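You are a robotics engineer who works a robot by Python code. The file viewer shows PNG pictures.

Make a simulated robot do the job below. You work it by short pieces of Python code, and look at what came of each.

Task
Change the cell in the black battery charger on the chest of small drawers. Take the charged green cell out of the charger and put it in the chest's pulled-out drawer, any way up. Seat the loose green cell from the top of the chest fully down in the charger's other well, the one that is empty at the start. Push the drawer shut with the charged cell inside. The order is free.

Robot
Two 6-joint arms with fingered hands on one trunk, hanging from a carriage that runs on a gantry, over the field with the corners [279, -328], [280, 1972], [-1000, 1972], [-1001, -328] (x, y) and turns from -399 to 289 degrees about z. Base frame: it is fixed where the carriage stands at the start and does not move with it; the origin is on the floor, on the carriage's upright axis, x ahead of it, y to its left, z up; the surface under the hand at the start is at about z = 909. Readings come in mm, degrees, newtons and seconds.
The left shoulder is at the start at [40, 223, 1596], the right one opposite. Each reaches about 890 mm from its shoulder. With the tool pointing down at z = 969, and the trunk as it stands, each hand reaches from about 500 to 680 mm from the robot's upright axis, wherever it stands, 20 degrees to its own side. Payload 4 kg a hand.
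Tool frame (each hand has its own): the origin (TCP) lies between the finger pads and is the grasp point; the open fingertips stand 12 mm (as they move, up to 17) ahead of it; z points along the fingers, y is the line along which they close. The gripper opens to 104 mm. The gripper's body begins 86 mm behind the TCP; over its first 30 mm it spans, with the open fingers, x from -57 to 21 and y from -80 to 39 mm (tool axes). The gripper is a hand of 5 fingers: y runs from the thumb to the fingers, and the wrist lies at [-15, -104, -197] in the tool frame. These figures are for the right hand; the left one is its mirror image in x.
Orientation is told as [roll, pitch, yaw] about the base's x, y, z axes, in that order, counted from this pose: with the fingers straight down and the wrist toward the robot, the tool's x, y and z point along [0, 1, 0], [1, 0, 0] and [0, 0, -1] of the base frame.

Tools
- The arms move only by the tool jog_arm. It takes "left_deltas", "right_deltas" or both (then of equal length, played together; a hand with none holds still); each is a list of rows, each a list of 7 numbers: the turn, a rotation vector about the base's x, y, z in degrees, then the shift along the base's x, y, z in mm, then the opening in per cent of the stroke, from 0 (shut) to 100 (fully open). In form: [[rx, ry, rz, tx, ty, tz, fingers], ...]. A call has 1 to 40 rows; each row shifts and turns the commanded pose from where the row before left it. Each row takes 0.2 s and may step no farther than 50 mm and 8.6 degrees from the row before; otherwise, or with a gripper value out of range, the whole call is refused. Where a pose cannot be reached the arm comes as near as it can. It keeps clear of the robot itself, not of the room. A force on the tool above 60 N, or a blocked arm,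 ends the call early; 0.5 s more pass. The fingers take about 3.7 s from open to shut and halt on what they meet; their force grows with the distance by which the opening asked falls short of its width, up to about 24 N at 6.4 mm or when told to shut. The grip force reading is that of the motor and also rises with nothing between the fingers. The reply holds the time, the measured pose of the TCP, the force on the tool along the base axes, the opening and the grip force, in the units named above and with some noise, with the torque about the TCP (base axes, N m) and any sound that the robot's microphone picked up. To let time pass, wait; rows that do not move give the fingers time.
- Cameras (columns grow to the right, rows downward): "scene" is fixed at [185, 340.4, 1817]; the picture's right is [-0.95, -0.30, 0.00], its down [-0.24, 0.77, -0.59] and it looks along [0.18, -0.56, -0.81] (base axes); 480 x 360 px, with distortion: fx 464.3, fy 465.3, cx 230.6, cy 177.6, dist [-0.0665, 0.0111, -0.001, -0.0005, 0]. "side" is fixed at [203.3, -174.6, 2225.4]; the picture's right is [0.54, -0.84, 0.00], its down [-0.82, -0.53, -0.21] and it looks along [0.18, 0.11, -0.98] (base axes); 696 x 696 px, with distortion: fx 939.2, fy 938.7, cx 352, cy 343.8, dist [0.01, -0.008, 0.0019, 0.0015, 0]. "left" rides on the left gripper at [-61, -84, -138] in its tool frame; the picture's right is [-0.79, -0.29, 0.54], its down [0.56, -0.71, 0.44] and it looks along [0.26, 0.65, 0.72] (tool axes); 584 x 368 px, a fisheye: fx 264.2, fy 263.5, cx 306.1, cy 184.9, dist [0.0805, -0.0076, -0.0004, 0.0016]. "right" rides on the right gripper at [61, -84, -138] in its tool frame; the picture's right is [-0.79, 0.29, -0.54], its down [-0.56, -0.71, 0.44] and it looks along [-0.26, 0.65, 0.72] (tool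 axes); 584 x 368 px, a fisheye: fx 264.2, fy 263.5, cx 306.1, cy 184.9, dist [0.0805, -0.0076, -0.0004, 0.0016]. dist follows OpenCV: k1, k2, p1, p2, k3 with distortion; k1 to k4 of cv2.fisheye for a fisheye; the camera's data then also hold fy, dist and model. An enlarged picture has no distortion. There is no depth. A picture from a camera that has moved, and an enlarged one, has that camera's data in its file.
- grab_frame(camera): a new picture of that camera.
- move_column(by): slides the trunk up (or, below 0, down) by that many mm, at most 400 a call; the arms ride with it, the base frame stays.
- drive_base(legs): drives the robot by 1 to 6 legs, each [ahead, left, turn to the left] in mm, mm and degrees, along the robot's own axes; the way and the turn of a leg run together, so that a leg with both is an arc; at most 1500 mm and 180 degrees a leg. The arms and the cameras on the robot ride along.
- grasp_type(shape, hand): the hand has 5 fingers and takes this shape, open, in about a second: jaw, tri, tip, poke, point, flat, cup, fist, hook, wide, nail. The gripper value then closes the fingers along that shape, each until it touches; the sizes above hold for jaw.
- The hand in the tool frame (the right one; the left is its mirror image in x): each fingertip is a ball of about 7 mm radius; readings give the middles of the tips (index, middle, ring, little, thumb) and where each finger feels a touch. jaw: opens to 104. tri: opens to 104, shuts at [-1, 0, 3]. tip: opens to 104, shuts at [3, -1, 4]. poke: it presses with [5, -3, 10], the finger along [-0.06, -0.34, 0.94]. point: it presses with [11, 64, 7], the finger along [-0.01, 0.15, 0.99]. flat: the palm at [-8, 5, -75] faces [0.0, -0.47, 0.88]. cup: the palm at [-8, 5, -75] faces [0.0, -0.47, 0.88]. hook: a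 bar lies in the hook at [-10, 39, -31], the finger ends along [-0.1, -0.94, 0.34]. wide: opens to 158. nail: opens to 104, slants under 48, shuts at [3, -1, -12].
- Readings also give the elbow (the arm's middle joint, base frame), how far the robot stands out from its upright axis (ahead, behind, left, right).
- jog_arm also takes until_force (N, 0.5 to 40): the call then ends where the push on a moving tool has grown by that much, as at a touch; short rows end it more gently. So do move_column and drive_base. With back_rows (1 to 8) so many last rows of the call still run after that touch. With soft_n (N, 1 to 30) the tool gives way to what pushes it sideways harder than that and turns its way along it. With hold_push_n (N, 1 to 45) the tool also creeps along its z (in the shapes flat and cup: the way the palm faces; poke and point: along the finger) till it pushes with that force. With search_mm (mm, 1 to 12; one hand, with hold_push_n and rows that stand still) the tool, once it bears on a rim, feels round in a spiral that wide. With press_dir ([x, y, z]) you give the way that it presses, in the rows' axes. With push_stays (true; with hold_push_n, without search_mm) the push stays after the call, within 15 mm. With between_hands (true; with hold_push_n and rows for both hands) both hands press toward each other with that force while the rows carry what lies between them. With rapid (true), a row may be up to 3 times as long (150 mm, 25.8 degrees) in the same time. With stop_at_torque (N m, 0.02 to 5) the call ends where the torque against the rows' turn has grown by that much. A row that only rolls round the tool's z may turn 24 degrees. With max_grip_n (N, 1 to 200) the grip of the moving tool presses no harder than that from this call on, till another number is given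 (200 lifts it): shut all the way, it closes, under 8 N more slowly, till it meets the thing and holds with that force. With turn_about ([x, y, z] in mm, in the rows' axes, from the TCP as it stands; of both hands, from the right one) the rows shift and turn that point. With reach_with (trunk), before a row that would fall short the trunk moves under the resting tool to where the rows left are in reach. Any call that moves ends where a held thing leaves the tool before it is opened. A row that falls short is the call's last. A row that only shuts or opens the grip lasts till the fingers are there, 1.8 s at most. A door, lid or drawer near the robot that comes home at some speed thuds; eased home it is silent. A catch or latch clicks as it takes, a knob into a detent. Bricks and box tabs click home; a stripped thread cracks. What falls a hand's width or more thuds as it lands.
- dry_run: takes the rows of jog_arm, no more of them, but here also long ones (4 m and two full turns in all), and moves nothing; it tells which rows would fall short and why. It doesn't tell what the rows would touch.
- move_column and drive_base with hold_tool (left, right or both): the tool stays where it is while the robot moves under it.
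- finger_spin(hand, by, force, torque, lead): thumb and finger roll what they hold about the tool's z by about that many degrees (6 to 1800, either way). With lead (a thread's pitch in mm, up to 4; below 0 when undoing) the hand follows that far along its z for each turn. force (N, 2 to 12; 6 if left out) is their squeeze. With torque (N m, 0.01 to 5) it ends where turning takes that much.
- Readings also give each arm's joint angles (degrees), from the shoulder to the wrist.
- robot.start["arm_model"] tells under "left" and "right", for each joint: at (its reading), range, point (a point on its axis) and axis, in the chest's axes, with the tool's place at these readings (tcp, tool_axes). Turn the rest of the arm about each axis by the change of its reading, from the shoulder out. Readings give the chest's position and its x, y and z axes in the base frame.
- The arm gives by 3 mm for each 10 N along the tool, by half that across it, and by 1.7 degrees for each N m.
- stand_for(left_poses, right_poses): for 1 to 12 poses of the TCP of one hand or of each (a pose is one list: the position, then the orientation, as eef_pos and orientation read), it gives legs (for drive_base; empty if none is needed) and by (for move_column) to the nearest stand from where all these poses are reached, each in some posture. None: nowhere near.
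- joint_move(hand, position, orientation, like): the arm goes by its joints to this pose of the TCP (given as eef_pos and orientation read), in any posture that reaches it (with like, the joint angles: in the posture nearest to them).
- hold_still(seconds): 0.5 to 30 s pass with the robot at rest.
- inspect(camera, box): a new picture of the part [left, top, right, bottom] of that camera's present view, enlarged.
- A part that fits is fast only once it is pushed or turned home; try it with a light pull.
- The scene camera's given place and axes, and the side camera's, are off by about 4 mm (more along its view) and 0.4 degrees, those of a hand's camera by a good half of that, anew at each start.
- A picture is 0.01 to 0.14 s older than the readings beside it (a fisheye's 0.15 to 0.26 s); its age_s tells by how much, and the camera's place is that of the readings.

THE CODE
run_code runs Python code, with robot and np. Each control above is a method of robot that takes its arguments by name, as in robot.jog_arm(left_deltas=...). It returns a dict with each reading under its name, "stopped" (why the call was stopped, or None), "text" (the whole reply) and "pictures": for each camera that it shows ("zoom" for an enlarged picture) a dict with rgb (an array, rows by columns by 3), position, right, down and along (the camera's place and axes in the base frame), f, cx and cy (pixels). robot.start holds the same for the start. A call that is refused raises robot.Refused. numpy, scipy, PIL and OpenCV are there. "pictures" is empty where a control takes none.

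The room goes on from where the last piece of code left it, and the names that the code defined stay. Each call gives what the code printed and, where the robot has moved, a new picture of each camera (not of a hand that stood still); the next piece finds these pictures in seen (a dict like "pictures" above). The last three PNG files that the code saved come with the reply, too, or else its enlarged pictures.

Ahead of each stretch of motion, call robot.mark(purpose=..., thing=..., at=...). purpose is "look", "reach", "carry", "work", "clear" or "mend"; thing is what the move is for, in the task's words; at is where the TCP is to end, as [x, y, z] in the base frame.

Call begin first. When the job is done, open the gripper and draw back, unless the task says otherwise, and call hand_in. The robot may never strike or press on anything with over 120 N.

Request:
begin()

```text
The code runs in /workdir/runs/start0.
time_s: 0.0
left_eef_pos: [487.1, 385.3, 1190.7]
left_orientation: [-0.1, 0.1, -0.1]
left_wrist_force: [-0.5, -0.2, -0.6]
left_ft_torque: [0.03, -0.02, 0.01]
left_grip_width: 103.6
left_finger_force: 0.0
left_shape: jaw
left_fingertips: [[-11.1, 57.9, 3.0], [10.2, 58.6, 3.5], [30.6, 59.1, 0.0], [55.6, 55.7, -17.9], [-0.5, -59.3, 2.4]]
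left_joint angles: [1.6, 27.3, 0.0, 112.4, 22.8, -74.9, 10.5]
left_elbow: [78.3, 381.5, 1293.4]
right_eef_pos: [365.6, -411.8, 1188.4]
right_orientation: [0.0, -0.1, -0.1]
right_wrist_force: [0.9, 0.4, 0.5]
right_ft_torque: [-0.02, -0.05, -0.01]
right_grip_width: 103.8
right_finger_force: 0.1
right_shape: jaw
right_fingertips: [[10.3, 58.2, 3.2], [-9.8, 59.2, 3.3], [-30.9, 58.7, -0.7], [-55.4, 54.7, -17.9], [0.0, -58.5, 1.5]]
right_joint angles: [-42.6, 71.2, 0.0, 127.2, 14.9, -41.5, 59.6]
right_elbow: [-14.8, -547.7, 1496.4]
trunk travel left (down, up): [-769.0, 31.0]
robot x, y, heading: [-4.3, 1.5, -0.1]
stands out: [563.0, 94.0, 450.0, 628.0]
chest position: [-0.9, -0.7, 1595.3]
chest axes: [[1.0, 0.0, 0.0], [0.0, 1.0, 0.0], [0.0, 0.0, 1.0]]
at 0 s; pictures: scene, right, left, side
```

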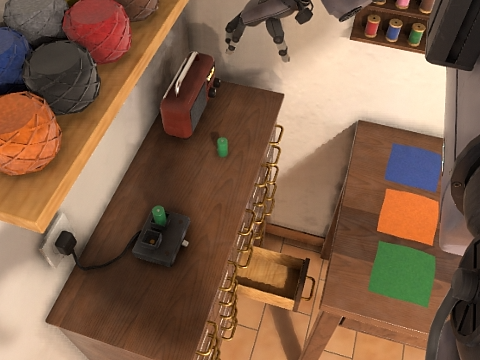

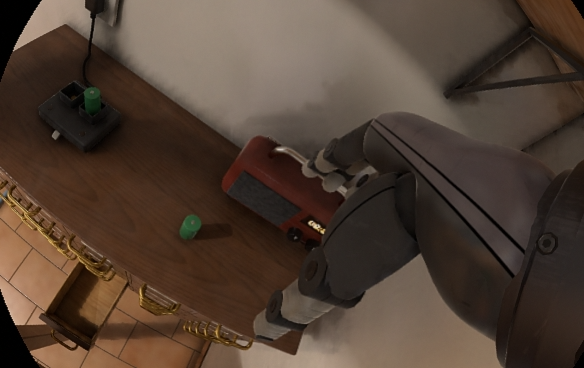

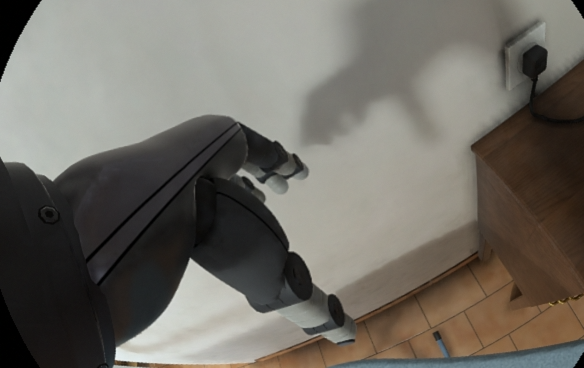

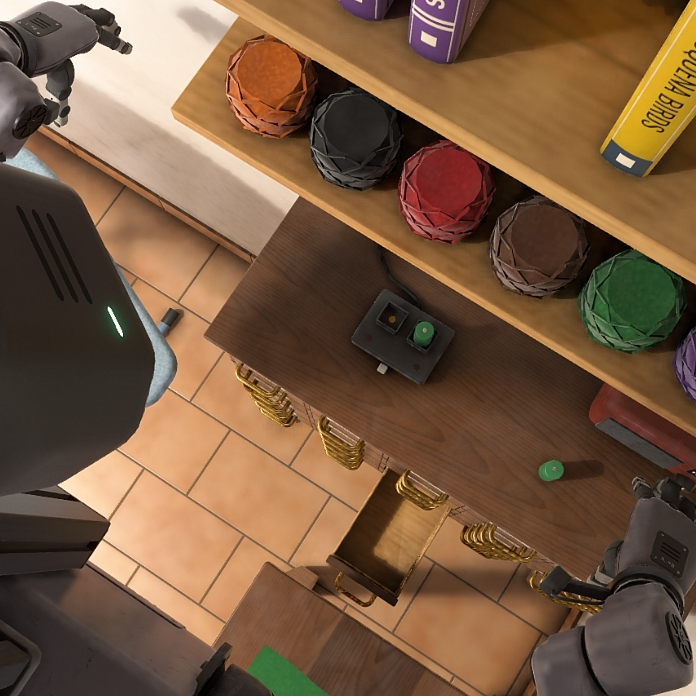

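```python
import json
from PIL import Image
print(robot.start.keys())
for k,v in robot.start['pictures'].items():
    print(k,{a:b for a,b in v.items() if a!='rgb'})
print(json.dumps(robot.start['arm_model'],default=str))
r1=robot.inspect(camera='side',box=[340,275,470,405])
r2=robot.inspect(camera='scene',box=[120,190,210,280])
r3=robot.inspect(camera='right',box=[25,65,135,165])
for r in (r1,r2,r3):
    print(r['text']); print({a:(b if a!='rgb' else b.shape) for a,b in r['pictures']['zoom'].items()})
```

```text
dict_keys(['stopped', 'text', 'time_s', 'left_eef_pos', 'left_orientation', 'left_wrist_force', 'left_ft_torque', 'left_grip_width', 'left_finger_force', 'left_shape', 'left_fingertips', 'left_joint angles', 'left_elbow', 'right_eef_pos', 'right_orientation', 'right_wrist_force', 'right_ft_torque', 'right_grip_width', 'right_finger_force', 'right_shape', 'right_fingertips', 'right_joint angles', 'right_elbow', 'trunk travel left (down, up)', 'robot x, y, heading', 'stands out', 'chest position', 'chest axes', 'pictures', 'arm_model'])
scene {'position': array([ 185. ,  340.4, 1817. ]), 'right': array([-0.9541, -0.2994,  0.    ]), 'down': array([-0.2419,  0.7711, -0.5889]), 'along': array([ 0.1763, -0.5619, -0.8082]), 'f': 464.3, 'cx': 230.6, 'cy': 177.6, 'fy': 465.3, 'dist': array([-0.0665,  0.0111, -0.001 , -0.0005,  0.    ]), 'model': 'radial', 'age_s': 0.056}
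right {'position': array([ 280.8, -350.2, 1326.5]), 'right': array([ 0.2883, -0.7891,  0.5424]), 'down': array([-0.7061, -0.5578, -0.4362]), 'along': array([ 0.6467, -0.2573, -0.718 ]), 'f': 264.2, 'cx': 306.1, 'cy': 184.9, 'fy': 263.5, 'dist': array([ 0.0805, -0.0076, -0.0004,  0.0016]), 'model': 'fisheye', 'age_s': 0.219}
left {'position': array([ 404.1,  325.5, 1327.3]), 'right': array([-0.2904, -0.7882, -0.5426]), 'down': array([-0.7055,  0.5594, -0.435 ]), 'along': array([ 0.6464,  0.2565, -0.7185]), 'f': 264.2, 'cx': 306.1, 'cy': 184.9, 'fy': 263.5, 'dist': array([ 0.0805, -0.0076, -0.0004,  0.0016]), 'model': 'fisheye', 'age_s': 0.193}
side {'position': array([ 203.3, -174.6, 2225.4]), 'right': array([ 0.5405, -0.8413,  0.    ]), 'down': array([-0.8224, -0.5283, -0.2111]), 'along': array([ 0.1776,  0.1141, -0.9775]), 'f': 939.2, 'cx': 352.0, 'cy': 343.8, 'fy': 938.7, 'dist': array([ 0.01  , -0.008 ,  0.0019,  0.0015,  0.    ]), 'model': 'radial', 'age_s': 0.078}
{"left": {"at": [1.56, 27.3, 0.0, 112.44, 22.76, -74.94, 10.45], "range": [[-66.0, 170.0], [-23.0, 147.0], [0.0, 0.0], [2.0, 144.0], [-164.0, 164.0], [-115.0, 115.0], [-172.0, 172.0]], "point": [[40.0, 152.4, 0.0], [40.0, 223.0, 0.0], [42.5, 270.3, -91.7], [78.6, 380.8, -304.8], [181.2, 376.4, -293.4], [382.4, 401.1, -210.1], [415.5, 401.1, -254.0]], "axis": [[0.0, -1.0, 0.0], [0.9996, 0.0, 0.0272], [0.0, 0.0, 0.0], [0.0125, -0.8886, -0.4585], [-0.9147, 0.1751, -0.3642], [-0.1448, -0.9834, -0.1091], [-0.602, 0.0, 0.7985]], "slides": [false, false, false, false, false, false, false], "tcp": [486.9, 386.1, -407.3], "tool_axes": [[-0.0001, 1.0, -0.0001], [1.0, 0.0001, 0.0002], [0.0002, -0.0001, -1.0]]}, "right": {"at": [-42.61, 71.18, 0.0, 127.2, 14.93, -41.55, 59.61], "range": [[-66.0, 170.0], [-23.0, 147.0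], [0.0, 0.0], [2.0, 144.0], [-164.0, 164.0], [-115.0, 115.0], [-172.0, 172.0]], "point": [[40.0, -152.3, 0.0], [40.0, -223.0, 0.0], [17.5, -320.7, -24.5], [-12.9, -548.7, -102.2], [66.3, -515.0, -159.4], [260.3, -426.5, -210.0], [293.4, -426.4, -254.0]], "axis": [[0.0, -1.0, 0.0], [-0.736, 0.0, 0.677], [0.0, 0.0, 0.0], [0.6408, -0.3225, 0.6967], [0.7183, 0.5722, -0.3957], [0.689, -0.5059, 0.519], [0.6018, 0.0002, -0.7987]], "slides": [false, false, false, false, false, false, false], "tcp": [364.7, -411.4, -407.3], "tool_axes": [[-0.0001, 1.0, 0.0001], [1.0, 0.0001, 0.0], [0.0, 0.0001, -1.0]]}}
5.35 times; it has an f, cx and cy of its own
{'position': array([ 203.3, -174.6, 2225.4]), 'right': array([ 0.5405, -0.8413,  0.    ]), 'down': array([-0.8224, -0.5283, -0.2111]), 'along': array([ 0.1776,  0.1141, -0.9775]), 'f': 5023.0, 'cx': 64.6, 'cy': 368.4, 'age_s': 0.078, 'rgb': (696, 696, 3)}
3.96 times; it has an f, cx and cy of its own
{'position': array([ 185. ,  340.4, 1817. ]), 'right': array([-0.9541, -0.2994,  0.    ]), 'down': array([-0.2419,  0.7711, -0.5889]), 'along': array([ 0.1763, -0.5619, -0.8082]), 'f': 1837.2, 'cx': 500.9, 'cy': -49.2, 'age_s': 0.056, 'rgb': (358, 480, 3)}
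2.35 times; it has an f, cx and cy of its own
{'position': array([ 280.8, -350.2, 1326.5]), 'right': array([ 0.2883, -0.7891,  0.5424]), 'down': array([-0.7061, -0.5578, -0.4362]), 'along': array([ 0.6467, -0.2573, -0.718 ]), 'f': 619.9, 'cx': 1034.9, 'cy': 539.4, 'age_s': 0.219, 'rgb': (584, 584, 3)}
at 0 s; pictures: 002_zoom.png, 003_zoom.png, 004_zoom.png
```

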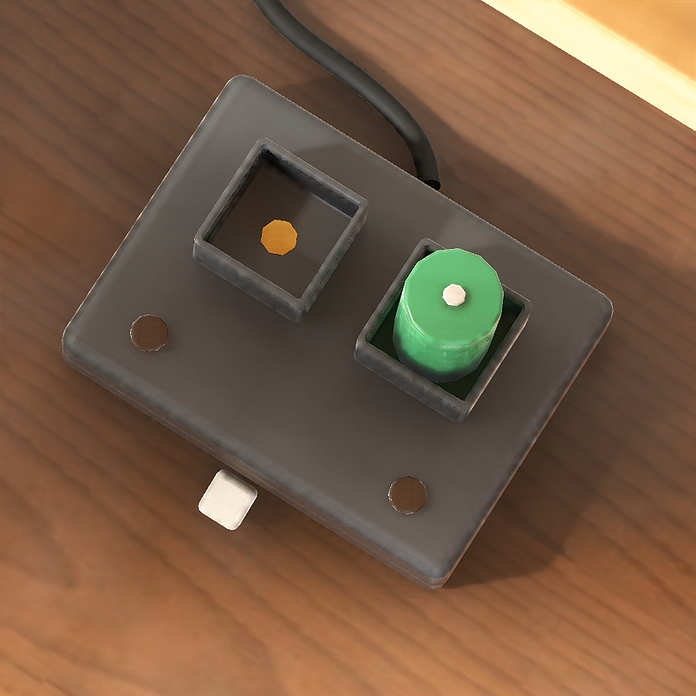

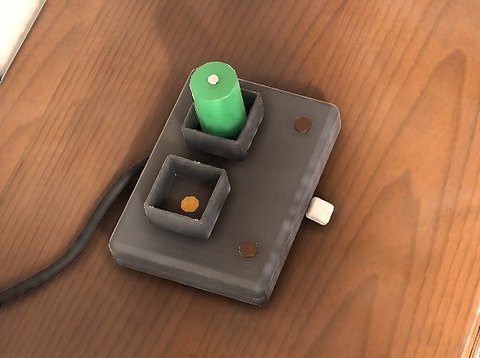

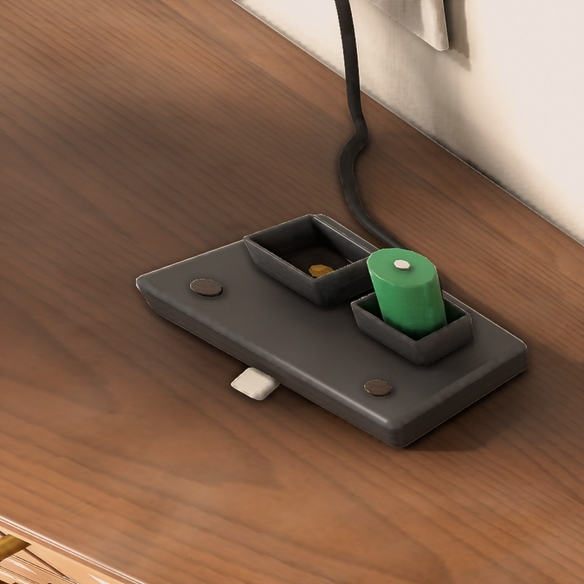

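```python
Z={}
Z['side_ch']=r1['pictures']['zoom'];Z['scene_ch']=r2['pictures']['zoom'];Z['right_ch']=r3['pictures']['zoom']
def insp(name,cam,box):
    r=robot.inspect(camera=cam,box=box); Z[name]=r['pictures']['zoom']; print(name,r['text'],Z[name]['rgb'].shape); return Z[name]
import cv2
def ray(c,u,v):
    if 'dist' in c and c.get('model'):
        K=np.array([[c['f'],0,c['cx']],[0,c['fy'],c['cy']],[0,0,1.]])
        p=np.array([[[u,v]]],float)
        if c['model']=='fisheye': x,y=cv2.fisheye.undistortPoints(p,K,np.array(c['dist'],float))[0,0]
        else: x,y=cv2.undistortPoints(p,K,np.array(c['dist'],float))[0,0]
    else:
        x=(u-c['cx'])/c['f'];y=(v-c['cy'])/c['f']
    d=x*np.array(c['right'])+y*np.array(c['down'])+np.array(c['along'])
    return np.array(c['position'],float),d/np.linalg.norm(d)
def tri(*obs):
    A=np.zeros((3,3));b=np.zeros(3);R=[ray(*o) for o in obs]
    for o,d in R:
        M=np.eye(3)-np.outer(d,d);A+=M;b+=M@o
    p=np.linalg.solve(A,b)
    return p.round(1),[round(float(np.linalg.norm(np.cross(p-o,d))),1) for o,d in R]
def onz(c,u,v,z):
    o,d=ray(c,u,v);return (o+d*(z-o[2])/d[2]).round(1)
def proj(c,P):
    q=np.array(P,float)-np.array(c['position']);X=np.array([q@c['right'],q@c['down'],q@c['along']])
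    if 'dist' in c and c.get('model'):
        K=np.array([[c['f'],0,c['cx']],[0,c['fy'],c['cy']],[0,0,1.]])
        if c['model']=='fisheye': return cv2.fisheye.projectPoints(X.reshape(1,1,3),np.zeros(3),np.zeros(3),K,np.array(c['dist'],float))[0][0,0]
        return cv2.projectPoints(X.reshape(1,1,3),np.zeros(3),np.zeros(3),K,np.array(c['dist'],float))[0][0,0]
    return np.array([c['cx']+c['f']*X[0]/X[2],c['cy']+c['f']*X[1]/X[2]])
a,b,c=Z['side_ch'],Z['scene_ch'],Z['right_ch']
print('cell top',tri((a,454,295),(b,213,79),(c,402,264)), tri((a,454,295),(b,213,79)), tri((a,454,295),(c,402,264)),tri((b,213,79),(c,402,264)))
print('contact',tri((a,279,237),(b,189,204),(c,320,271)))
print('led1',tri((a,149,332),(b,248,248),(c,206,287)))
print('led2',tri((a,408,494),(b,302,124),(c,378,387)))
print('switch',tri((a,227,498),(b,320,209),(c,254,381)))
insp('side_c','side',[495,410,611,526]);insp('scene_c','scene',[183,117,263,177]);insp('right_c','right',[150,190,230,260])
```

```text
cell top (array([ 488.8, -104.7,  994.6]), [6.9, 4.8, 2.5]) (array([ 489.3, -104.5,  997. ]), [5.8, 5.8]) (array([ 494.1, -100.9,  987.2]), [3.8, 3.8]) (array([ 484.5, -105.9,  995.6]), [0.7, 0.7])
contact (array([488.5, -54.9, 945.5]), [7.3, 4.8, 2.8])
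led1 (array([449. , -40.3, 944.8]), [7.2, 4.9, 2.4])
led2 (array([ 449. , -119.5,  945.1]), [7.0, 4.9, 2.3])
switch (array([425.1, -80. , 931.1]), [7.2, 5.3, 2.0])
side_c 6.01 times; it has an f, cx and cy of its own (696, 696, 3)
scene_c 5.98 times; it has an f, cx and cy of its own (358, 480, 3)
right_c 5.96 times; it has an f, cx and cy of its own (584, 584, 3)
at 0 s; pictures: 005_zoom.png, 006_zoom.png, 007_zoom.png
```

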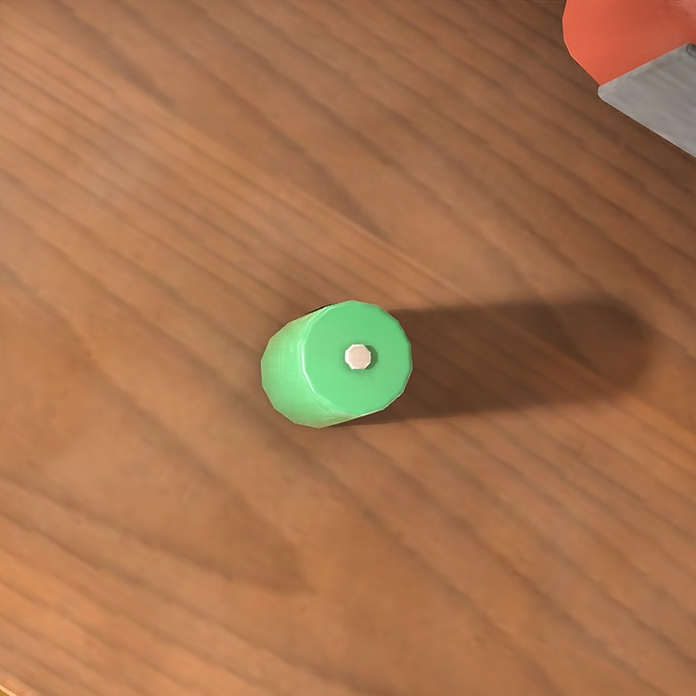

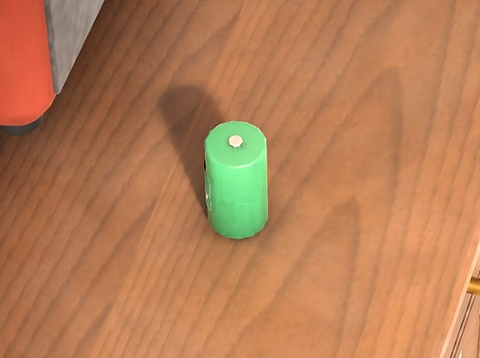

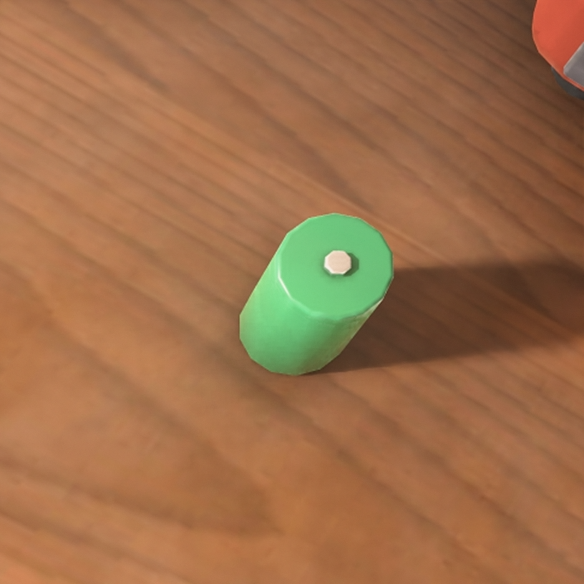

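```python
a,b,c=Z['side_c'],Z['scene_c'],Z['right_c']
print('loose top',tri((a,357,357),(b,235,141),(c,338,262)), tri((a,357,357),(c,338,262)),tri((b,235,141),(c,338,262)))
insp('side_d','side',[310,450,480,620]);insp('scene_d','scene',[215,235,335,325]);insp('right_d','right',[25,245,145,365])
```

```text
loose top (array([ 426.2, -346.4,  969.4]), [6.9, 4.4, 2.9]) (array([ 436.6, -347.6,  940.9]), [3.1, 3.1]) (array([ 421.7, -345.5,  972.1]), [0.4, 0.4])
side_d 4.10 times; it has an f, cx and cy of its own (696, 696, 3)
scene_d 3.92 times; it has an f, cx and cy of its own (358, 480, 3)
right_d 1.17 times; it has an f, cx and cy of its own (584, 584, 3)
at 0 s; pictures: 008_zoom.png, 009_zoom.png, 010_zoom.png
```

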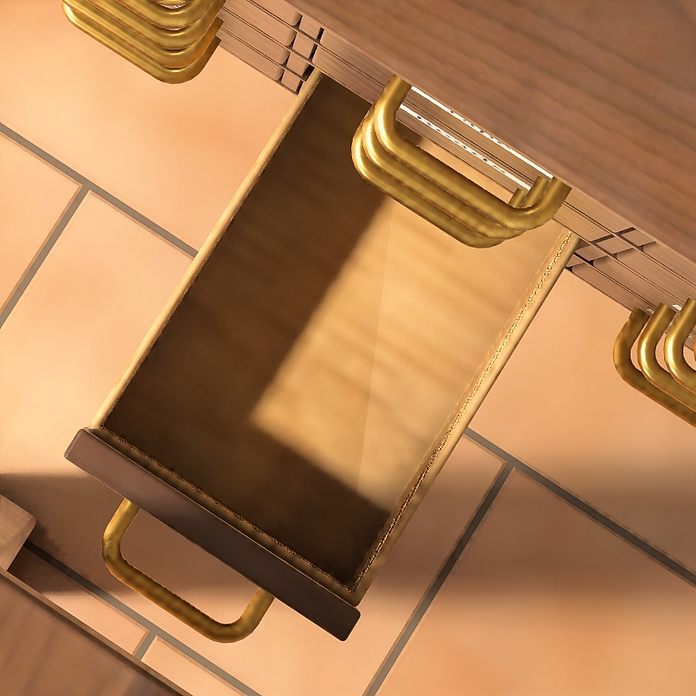

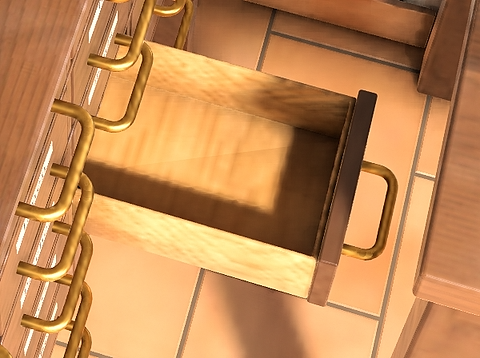

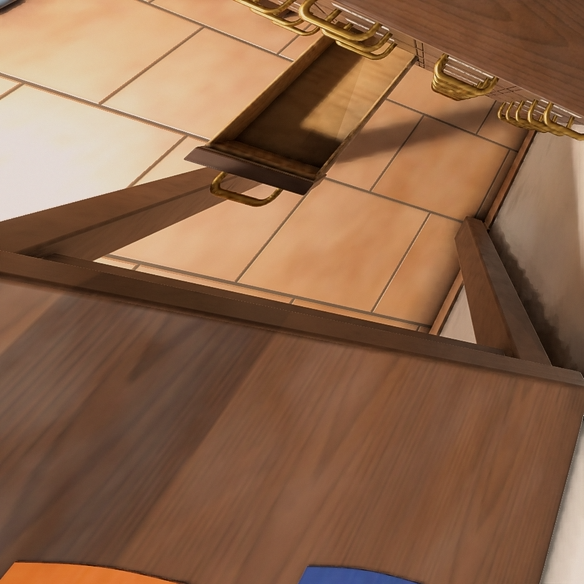

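```python
a,b,c=Z['side_d'],Z['scene_d'],Z['right_d']
print('front in +y',tri((a,80,428),(b,319,260),(c,197,147)))
print('front out +y',tri((a,65,457),(b,337,263),(c,184,159)))
print('front in -y',tri((a,360,610),(b,359,90),(c,313,182)))
print('front out -y',tri((a,343,641),(b,377,93),(c,305,194)))
print('handle +y',tri((a,110,555),(b,375,252),(c,215,189)))
print('handle -y',tri((a,235,633),(b,391,176),(c,262,202)))
print('side wall -y at chest',tri((a,577,237),(b,147,42),(c,414,55)))
S=robot.start['pictures']
print('chest corner front +y',tri((S['side'],204,336),(S['scene'],46,320)))
print('chest corner back +y',tri((S['side'],301,196),(S['scene'],46,320),(S['left'],472,146),(S['right'],65,25)))
print('table corner',tri((S['side'],267,562),(S['scene'],320,307)))
print('shelf corner',tri((S['side'],172,110),(S['scene'],41,222)))
for k in ['scene','side','right']:
    im=Image.fromarray(S[k]['rgb']); im.resize((im.width*2,im.height*2),Image.LANCZOS).save(f'big_{k}.png')
```

```text
front in +y (array([ 165.3, -151.1,  624.7]), [7.5, 7.5, 0.9])
front out +y (array([ 153.1, -151.9,  626.8]), [6.8, 7.3, 0.8])
front in -y (array([ 166.4, -282.9,  627.6]), [7.3, 8.0, 0.8])
front out -y (array([ 153.5, -284.2,  627. ]), [6.4, 7.9, 1.6])
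handle +y (array([ 127.7, -188.9,  576.1]), [7.7, 7.6, 1.1])
handle -y (array([ 129.5, -245.9,  584.6]), [8.0, 8.4, 1.3])
side wall -y at chest (array([ 333.4, -279.6,  618.6]), [14.0, 18.1, 4.2])
chest corner front +y (array([ 387.2,  157.7, 1219. ]), [106.4, 106.4])
chest corner back +y (array([617.1, 162.5, 915.9]), [27.4, 9.8, 12.2, 10.8])
table corner (array([111. , -80.6, 802.2]), [6.1, 6.1])
shelf corner (array([ 439.9,  175.8, 1423.4]), [5.5, 5.5])
at 0 s; pictures: big_scene.png, big_side.png, big_right.png
```

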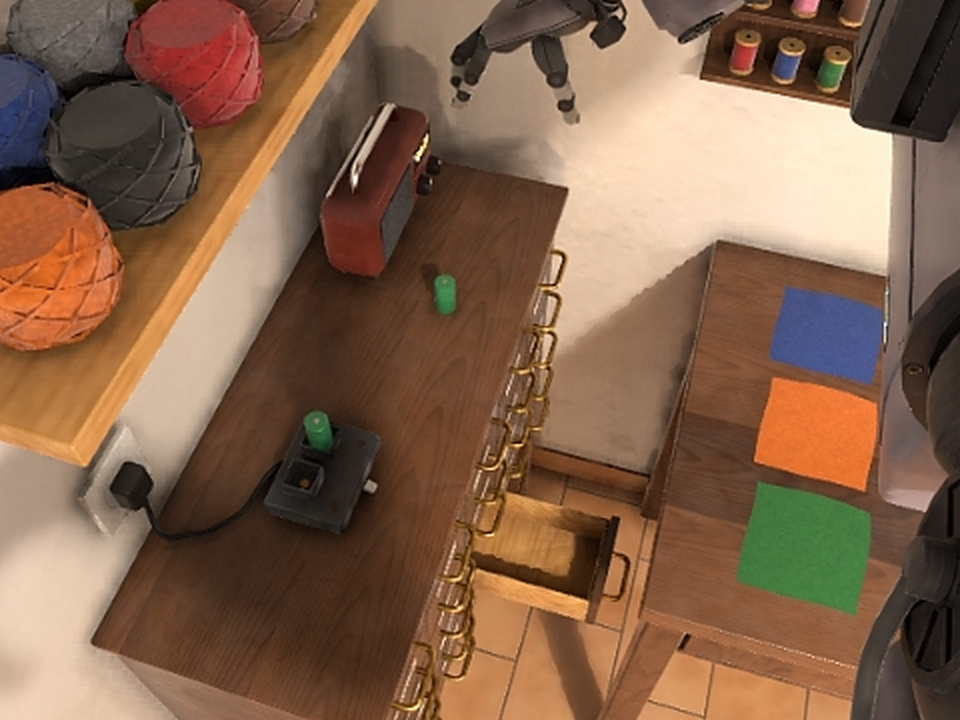

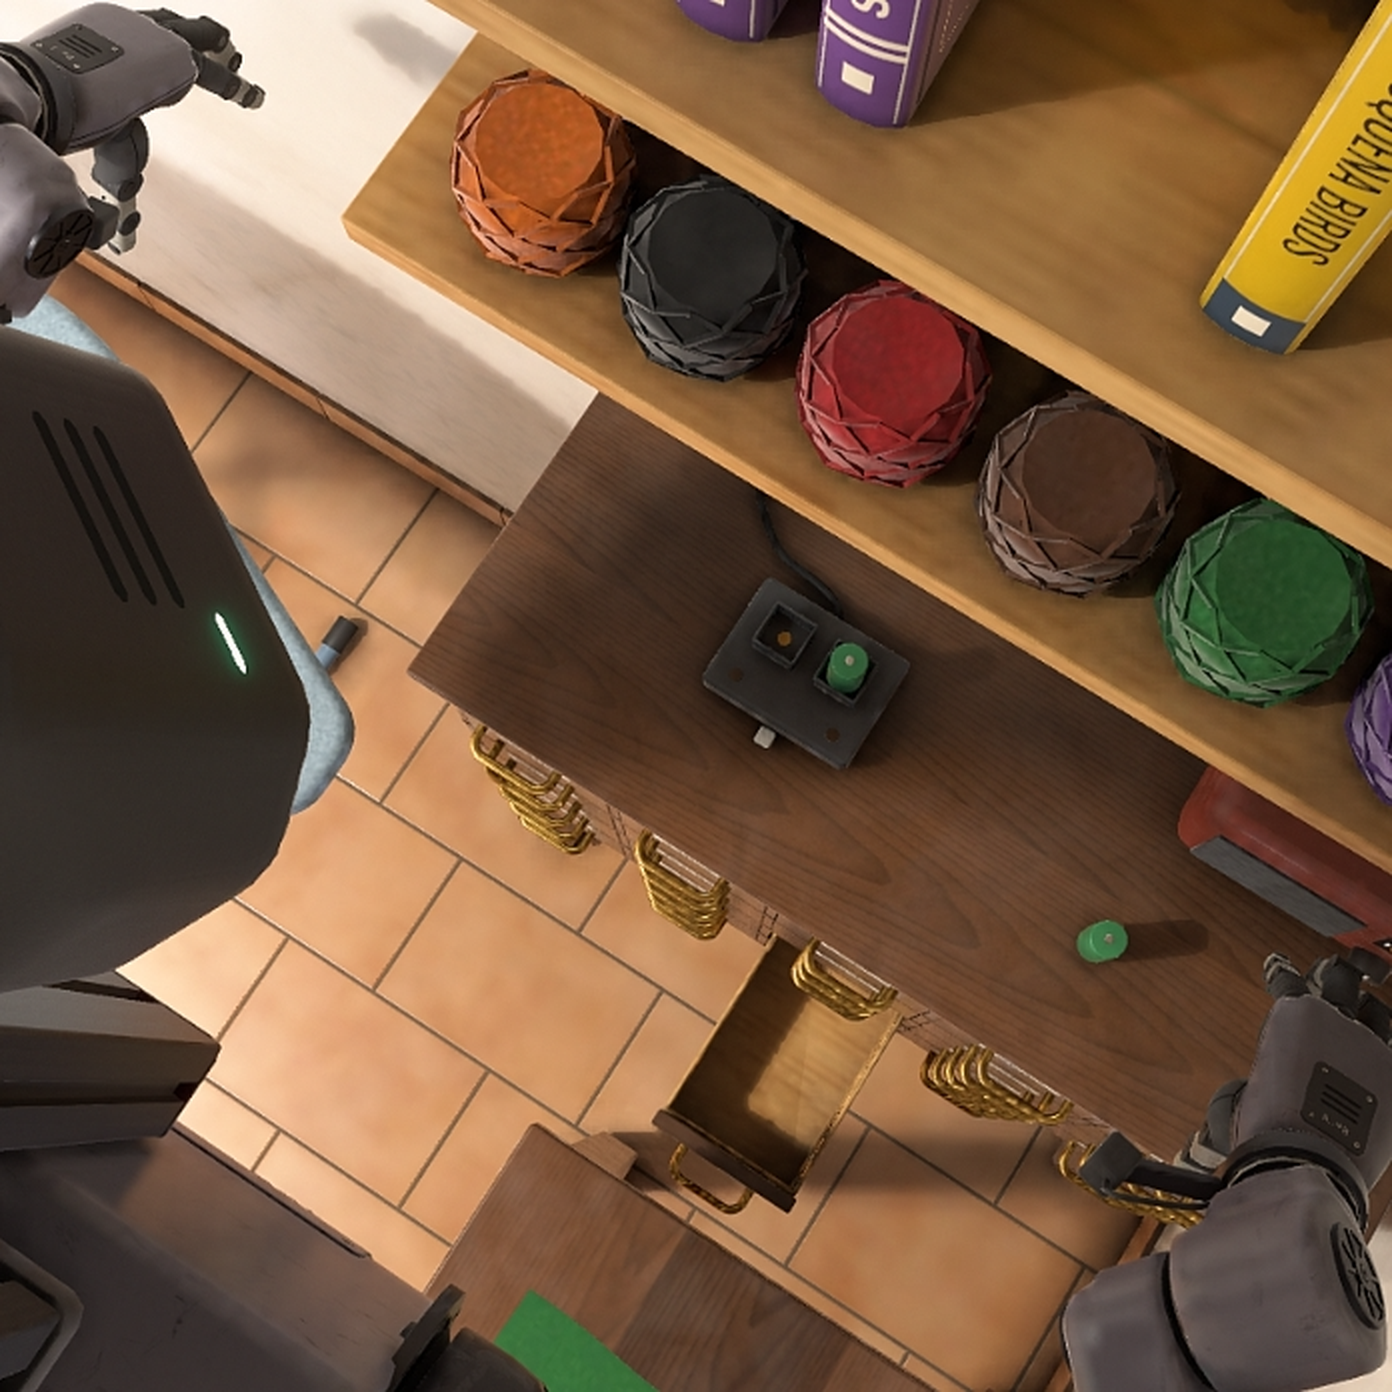

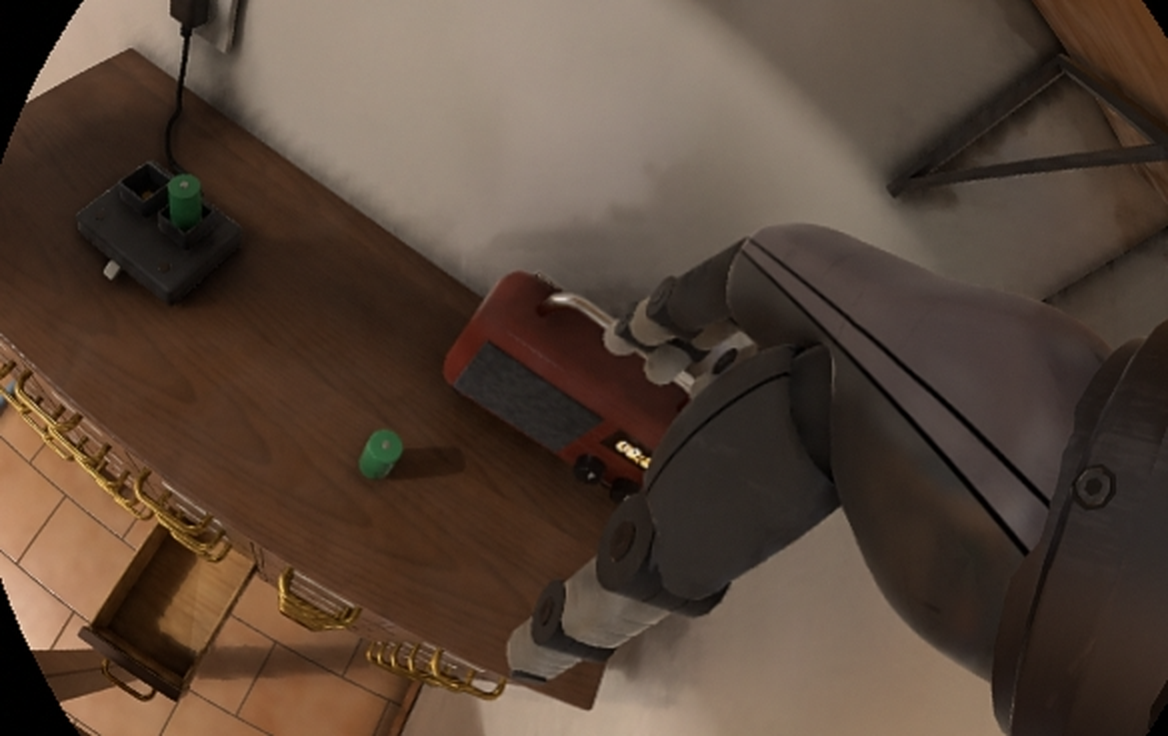

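```python
insp('scene_t','scene',[260,255,400,360]);insp('side_t','side',[200,510,360,670]);insp('right_t','right',[0,290,70,368])
```

```text
scene_t 3.30 times; it has an f, cx and cy of its own (358, 480, 3)
side_t 4.35 times; it has an f, cx and cy of its own (696, 696, 3)
right_t 1.37 times; it has an f, cx and cy of its own (584, 584, 3)
at 0 s; pictures: 011_zoom.png, 012_zoom.png, 013_zoom.png
```

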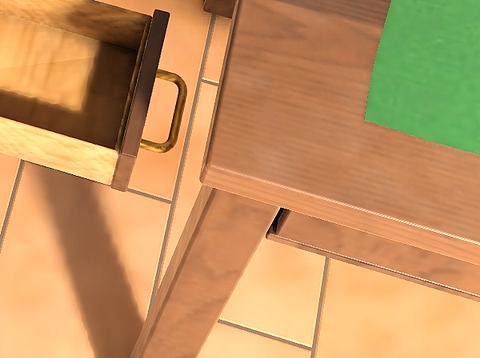

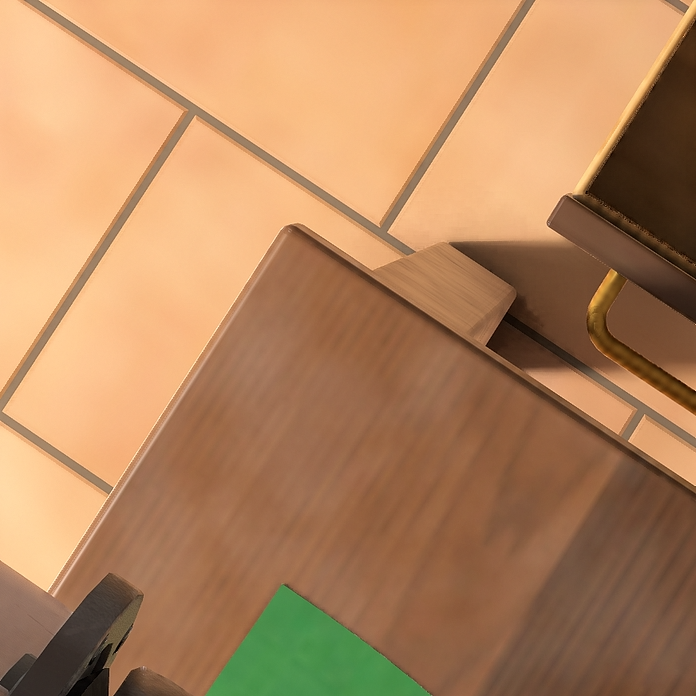

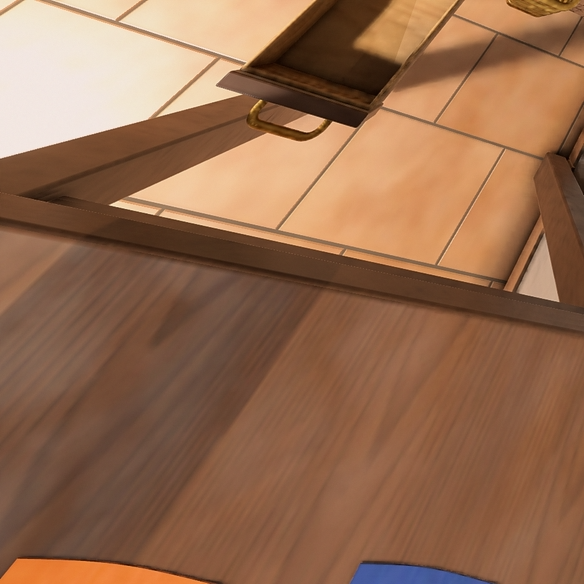

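```python
insp('scene_h','scene',[210,0,330,90]);insp('side_h','side',[516,460,696,640]);insp('side_lh','side',[0,0,160,160])
```

```text
scene_h 3.90 times; it has an f, cx and cy of its own (358, 480, 3)
side_h 3.87 times; it has an f, cx and cy of its own (696, 696, 3)
side_lh 4.34 times; it has an f, cx and cy of its own (696, 696, 3)
at 0 s; pictures: 014_zoom.png, 015_zoom.png, 016_zoom.png
```

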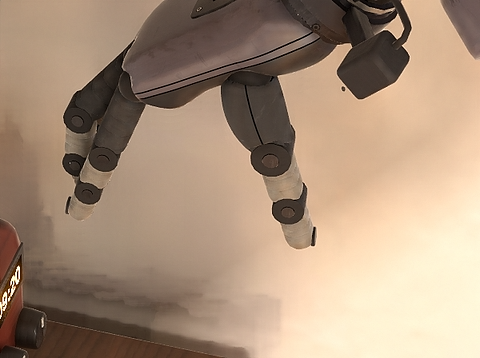

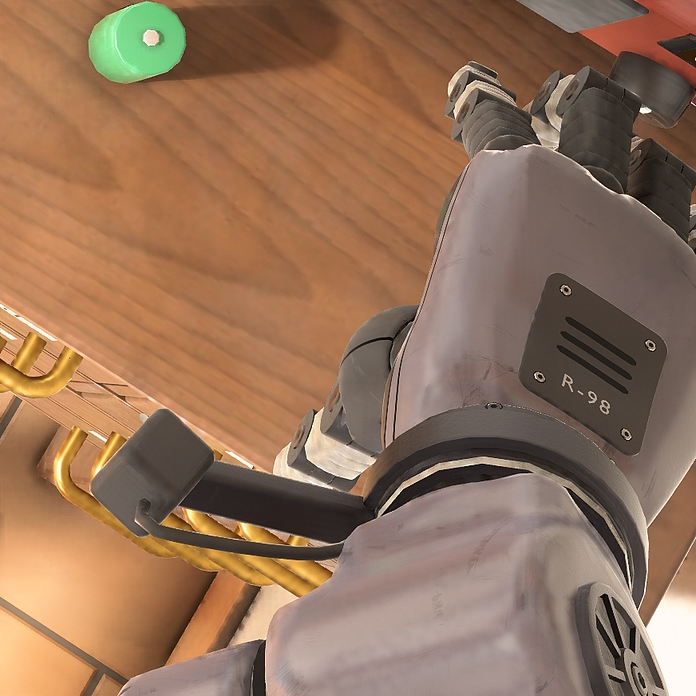

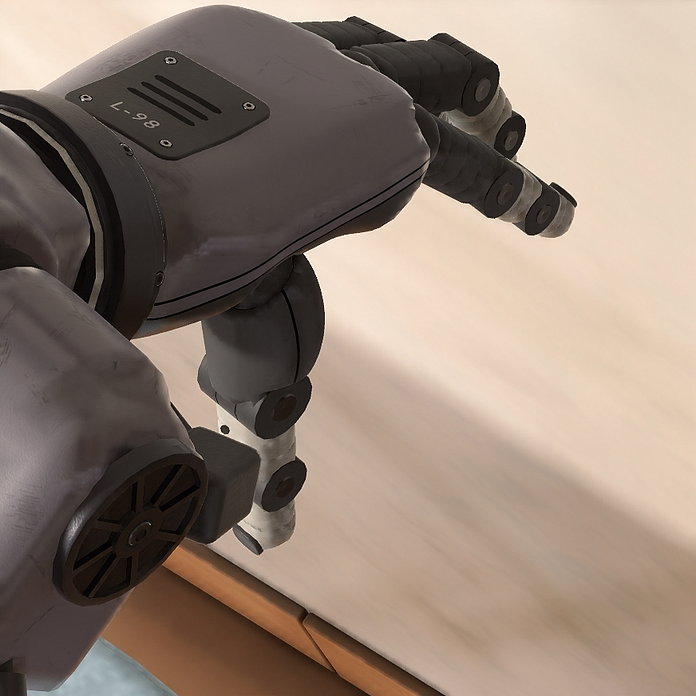

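```python
from scipy.spatial.transform import Rotation as Rot
from scipy.optimize import least_squares
R0=np.array([[0,1,0],[1,0,0],[0,0,-1.]]).T
def Rm(o): return Rot.from_euler('xyz',o,degrees=True).as_matrix()@R0
def ori(R): return Rot.from_matrix(R@R0.T).as_euler('xyz',degrees=True)
st=robot.start
def tw(s,h,p): return np.array(s[h+'_eef_pos'])+Rm(s[h+'_orientation'])@np.array(p,float)
for k in S: Z[k+'_0']=S[k]
print('R thumb',proj(Z['scene_h'],tw(st,'right',st['right_fingertips'][4])),'R idx',proj(Z['scene_h'],tw(st,'right',st['right_fingertips'][0])),'cam',proj(Z['scene_h'],S['right']['position']))
print('L thumb',proj(Z['side_lh'],tw(st,'left',st['left_fingertips'][4])),'L idx',proj(Z['side_lh'],tw(st,'left',st['left_fingertips'][0])),'cam',proj(Z['side_lh'],S['left']['position']))
OBS={
'ctop':[('side_ch',454,295),('scene_ch',213,79),('right_ch',402,264)],
'contact':[('side_ch',279,237),('scene_ch',189,204),('right_ch',320,271)],
'led1':[('side_ch',149,332),('scene_ch',248,248),('right_ch',206,286)],
'led2':[('side_ch',408,494),('scene_ch',302,124),('right_ch',378,386)],
'ltop':[('side_c',357,357),('scene_c',235,141),('right_c',338,262)],
'f1':[('side_d',80,428),('scene_d',319,260),('right_d',197,147)],
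'f2':[('side_d',65,457),('scene_d',337,263),('right_d',184,159)],
'f3':[('side_d',360,610),('scene_d',359,90),('right_d',313,182)],
'f4':[('side_d',343,641),('scene_d',377,93),('right_d',305,194)],
'tcorner':[('side_t',291,225),('scene_t',203,168)],
'green':[('side_t',286,584),('scene_t',365,121)],
'shelf':[('side_0',172,110),('scene_0',41,222)],
'chestb':[('scene_0',46,320),('left_0',472,146),('right_0',65,25)],
'chestf':[('scene_0',284,94),('right_0',295.5,355)],
'rth':[('scene_h',300,235)],'ridx':[('scene_h',80,207)],'lth':[('side_lh',270,524)],'lidx':[('side_lh',553,217)],
}
KN={'rth':(tw(st,'right',st['right_fingertips'][4]),2.),'ridx':(tw(st,'right',st['right_fingertips'][0]),2.),'lth':(tw(st,'left',st['left_fingertips'][4]),2.),'lidx':(tw(st,'left',st['left_fingertips'][0]),2.)}
cams=['scene','side','right','left']
def corr(c,p):
    c=dict(c);B=np.array([c['right'],c['down'],c['along']]).T
    c['position']=np.array(c['position'])+B@p[:3]
    B2=B@Rot.from_rotvec(np.radians(p[3:6])).as_matrix()
    c['right'],c['down'],c['along']=B2.T;return c
def BA(verbose=True):
    global CP,PT
    names=list(OBS)
    X0=[KN[n][0] if n in KN else tri(*[(Z[o[0]],o[1],o[2]) for o in OBS[n]])[0] for n in names]
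    def f(x):
        r=[]
        for i,k in enumerate(cams):
            s=1 if i<2 else .55
            r+=list(x[6*i:6*i+6]/(s*np.array([4,4,7,.4,.4,.4])))
        P=x[24:].reshape(-1,3)
        for n,p in zip(names,P):
            if n in KN: r+=list((p-KN[n][0])/KN[n][1])
            for k,u,v in OBS[n]:
                i=cams.index(k.split('_')[0]);o,d=ray(corr(Z[k],x[6*i:6*i+6]),u,v)
                sg=3. if k.endswith('_0') else (1.2 if k[-2:] in('_d','_t') else .6)
                r+=list(np.cross(p-o,d)/sg)
        return np.array(r)
    s=least_squares(f,np.r_[np.zeros(24),np.ravel(X0)])
    CP={k:s.x[6*i:6*i+6] for i,k in enumerate(cams)};PT=dict(zip(names,s.x[24:].reshape(-1,3)))
    sd=np.sqrt(np.diag(np.linalg.inv(s.jac.T@s.jac)))[24:].reshape(-1,3)
    if verbose:
        print('cost',s.cost)
        for k in CP: print(k,CP[k].round(2))
        for n,e in zip(names,sd): print(n,PT[n].round(1),e.round(1))
BA()
def C(k): return corr(Z[k],CP[k.split('_')[0]])
```

```text
R thumb [290.54285676 246.89710328] R idx [ 73.2307681  217.84064387] cam [344.88306168  96.4327521 ]
L thumb [255.44483866 541.90854882] L idx [537.53932611 234.93734958] cam [218.8460657  488.30509001]
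cost 3.8519082998522682
scene [-0.96  1.33 -0.28 -0.26 -0.25  0.18]
side [-0.36  1.07  0.15 -0.21 -0.21  0.02]
right [ 0.68 -0.05 -0.2  -0.07  0.05 -0.03]
left [ 0.01 -0.55 -0.31  0.04  0.01 -0.03]
ctop [ 489.4 -101.7  988.8] [1.7 1.5 3.4]
contact [489.1 -51.5 939.3] [1.7 1.4 3.7]
led1 [449.3 -36.8 938.9] [1.6 1.4 3.7]
led2 [ 449.6 -116.4  938.4] [1.6 1.5 3.6]
ltop [ 427.6 -346.3  958.8] [1.7 2.3 3.6]
f1 [ 162.8 -148.3  608.2] [2.1 2.2 6.4]
f2 [ 150.4 -149.1  610.4] [2.1 2.2 6.4]
f3 [ 163.7 -282.4  608.2] [2.1 2.7 6.7]
f4 [ 150.5 -283.7  607.7] [2.1 2.7 6.6]
tcorner [109.5 -78.6 795.4] [1.9 2.  6. ]
green [  10.7 -142.5  801.3] [2.2 2.3 6.1]
shelf [ 438.4  178.7 1421.8] [3.4 2.8 5.8]
chestb [633.3 164.6 908.5] [3.4 2.5 5.2]
chestf [ 329.8 -599.5  907.2] [ 3.3 11.6 14.2]
rth [ 306.7 -411.7 1186.7] [1.3 1.7 1.6]
ridx [ 424.5 -401.2 1185.1] [1.3 1.7 1.6]
lth [ 427.5  385.1 1188.4] [1.3 1.5 1.9]
lidx [ 544.8  374.  1187.5] [1.4 1.5 1.8]
at 0 s; pictures: none, as the robot has not moved
```

```python
def T(*o): return tri(*[(C(k),u,v) for k,u,v in o])
print('rim empty', T(('side_ch',262,139),('scene_ch',145,206),('right_ch',310,214)),T(('side_ch',368,203),('scene_ch',168,155)),T(('side_ch',302,307),('scene_ch',228,170),('right_ch',318,285)),T(('side_ch',193,240),('scene_ch',205,224),('right_ch',243,238)))
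print('rim full',T(('side_ch',465,407),('scene_ch',262,92),('right_ch',418,344)),T(('side_ch',355,339),('scene_ch',242,143),('right_ch',351,303)))
for p in [(266,147),(360,205),(298,297),(203,239)]: print('inner',onz(C('side_ch'),*p,957))
print('cell dia',onz(C('side_ch'),400,296,987),onz(C('side_ch'),504,300,987))
print('handle',T(('side_d',110,555),('scene_d',375,252),('right_d',215,189)),T(('side_d',235,633),('scene_d',391,176),('right_d',262,202)))
def ony(c,u,v,y):
    o,d=ray(c,u,v);return (o+d*(y-o[1])/d[1]).round(1)
def onx(c,u,v,x):
    o,d=ray(c,u,v);return (o+d*(x-o[0])/d[0]).round(1)
print('front bottom',ony(C('scene_d'),325,306,-149),ony(C('scene_d'),308,301,-149))
print('side wall top/bot',ony(C('scene_d'),316,259,-152),ony(C('scene_d'),307,298,-152),ony(C('scene_d'),95,192,-152))
print('floor at far wall',ony(C('scene_d'),340,139,-275),ony(C('scene_d'),160,92,-275),'top',ony(C('scene_d'),350,98,-278),ony(C('scene_d'),148,42,-278))
for p in [(316,68),(322,74),(578,236),(568,232),(104,425),(352,588),(92,424),(360,600)]: print('wall',onz(C('side_d'),*p,600))
print('chest edge',onz(C('side_d'),283,0,909),onz(C('side_d'),696,267,909),onz(C('side_0'),204,336,909))
print('top handle',[onz(C('side_d'),*p,850) for p in [(400,78),(375,120),(395,158),(505,228),(535,230),(565,187)]])
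print('table edge',onz(C('side_t'),696,487,798),onz(C('scene_0'),358,120,798))
print('table thick',ony(C('scene_t'),201,182,-78.6),'leg foot',onz(C('side_t'),443,241,0),onz(C('side_t'),517,290,0))
print('leg',ony(C('scene_t'),217,190,-100),ony(C('scene_t'),279,208,-100),ony(C('scene_t'),141,357,-100),ony(C('scene_t'),196,357,-100),'apron',ony(C('scene_t'),268,238,-105))
print('radio',T(('side_0',589,415),('scene_0',183,104),('right_0',242,150)),T(('side_c',598,92),('scene_c',42,0)),onz(C('right_0'),226,192,915),onz(C('right_0'),290,238,935))
print('wall -y',onz(C('scene_d'),270,30,0),onz(C('scene_d'),420,70,0))
insp('scene_f','scene',[190,190,280,330]);insp('scene_r','scene',[145,40,255,160]);insp('right_r','right',[210,125,340,255])
```

```text
rim empty (array([505. , -35.7, 956.6]), [0.3, 0.1, 0.1]) (array([505.8, -67.9, 956. ]), [0.0, 0.0]) (array([472.8, -69. , 954.9]), [1.0, 0.9, 0.5]) (array([472.2, -35.5, 956.2]), [0.8, 1.3, 0.7])
rim full (array([ 472.7, -118.6,  957. ]), [0.9, 0.8, 0.5]) (array([472.1, -85.5, 957.2]), [1.4, 1.7, 0.9])
inner [503.9 -37.7 957. ]
inner [503.9 -66.5 957. ]
inner [474.5 -66.  957. ]
inner [474.2 -37.1 957. ]
cell dia [482.2 -90.2 987. ] [ 495.5 -112.8  987. ]
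handle (array([ 124.5, -186.7,  557.6]), [0.8, 0.3, 1.0]) (array([ 126.2, -244.7,  565.1]), [2.5, 1.0, 1.6])
front bottom [ 149.5 -149.   527.2] [ 162.  -149.   527.1]
side wall top/bot [ 164.7 -152.   599.6] [ 163.1 -152.   524.4] [ 324.3 -152.   603.3]
floor at far wall [ 167.1 -275.   536.5] [ 308.4 -275.   530.4] top [ 168.  -278.   600.4] [ 321.2 -278.   600.6]
wall [ 340.2 -150.8  600. ]
wall [ 339.5 -154.2  600. ]
wall [ 340.4 -279.6  600. ]
wall [ 339.5 -275.3  600. ]
wall [ 169.3 -155.5  600. ]
wall [ 169.6 -276.1  600. ]
wall [ 166.9 -151.1  600. ]
wall [ 167.3 -281.3  600. ]
chest edge [ 327.4 -133.5  909. ] [ 326.8 -298.4  909. ] [329.3 165.3 909. ]
top handle [array([ 332.1, -181.5,  850. ]), array([ 314.8, -181.9,  850. ]), array([ 307.3, -194.9,  850. ]), array([ 307.6, -240.4,  850. ]), array([ 312.7, -249.7,  850. ]), array([ 331.2, -250.7,  850. ])]
table edge [ 111.3 -240.9  798. ] [ 111.  -671.8  798. ]
table thick [107.7 -78.6 770.3] leg foot [ 93.5 -97.4   0. ] [  93.6 -144.2    0. ]
leg [  91. -100.  711.] [  45.5 -100.   711.5] [  90.9 -100.   242. ] [  44.6 -100.   297.3] apron [  40.  -105.   634.5]
radio (array([ 504. , -339.8, 1061.7]), [13.9, 12.5, 7.0]) (array([ 502.5, -353.4, 1008.9]), [6.5, 6.5]) [ 527.1 -364.   915. ] [ 506.8 -501.7  935. ]
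wall -y [ 262.2 -639.     0. ] [  93. -640.    0.]
scene_f 2.54 times; it has an f, cx and cy of its own (358, 480, 3)
scene_r 2.97 times; it has an f, cx and cy of its own (358, 480, 3)
right_r 4.26 times; it has an f, cx and cy of its own (584, 584, 3)
at 0 s; pictures: 017_zoom.png, 018_zoom.png, 019_zoom.png
```

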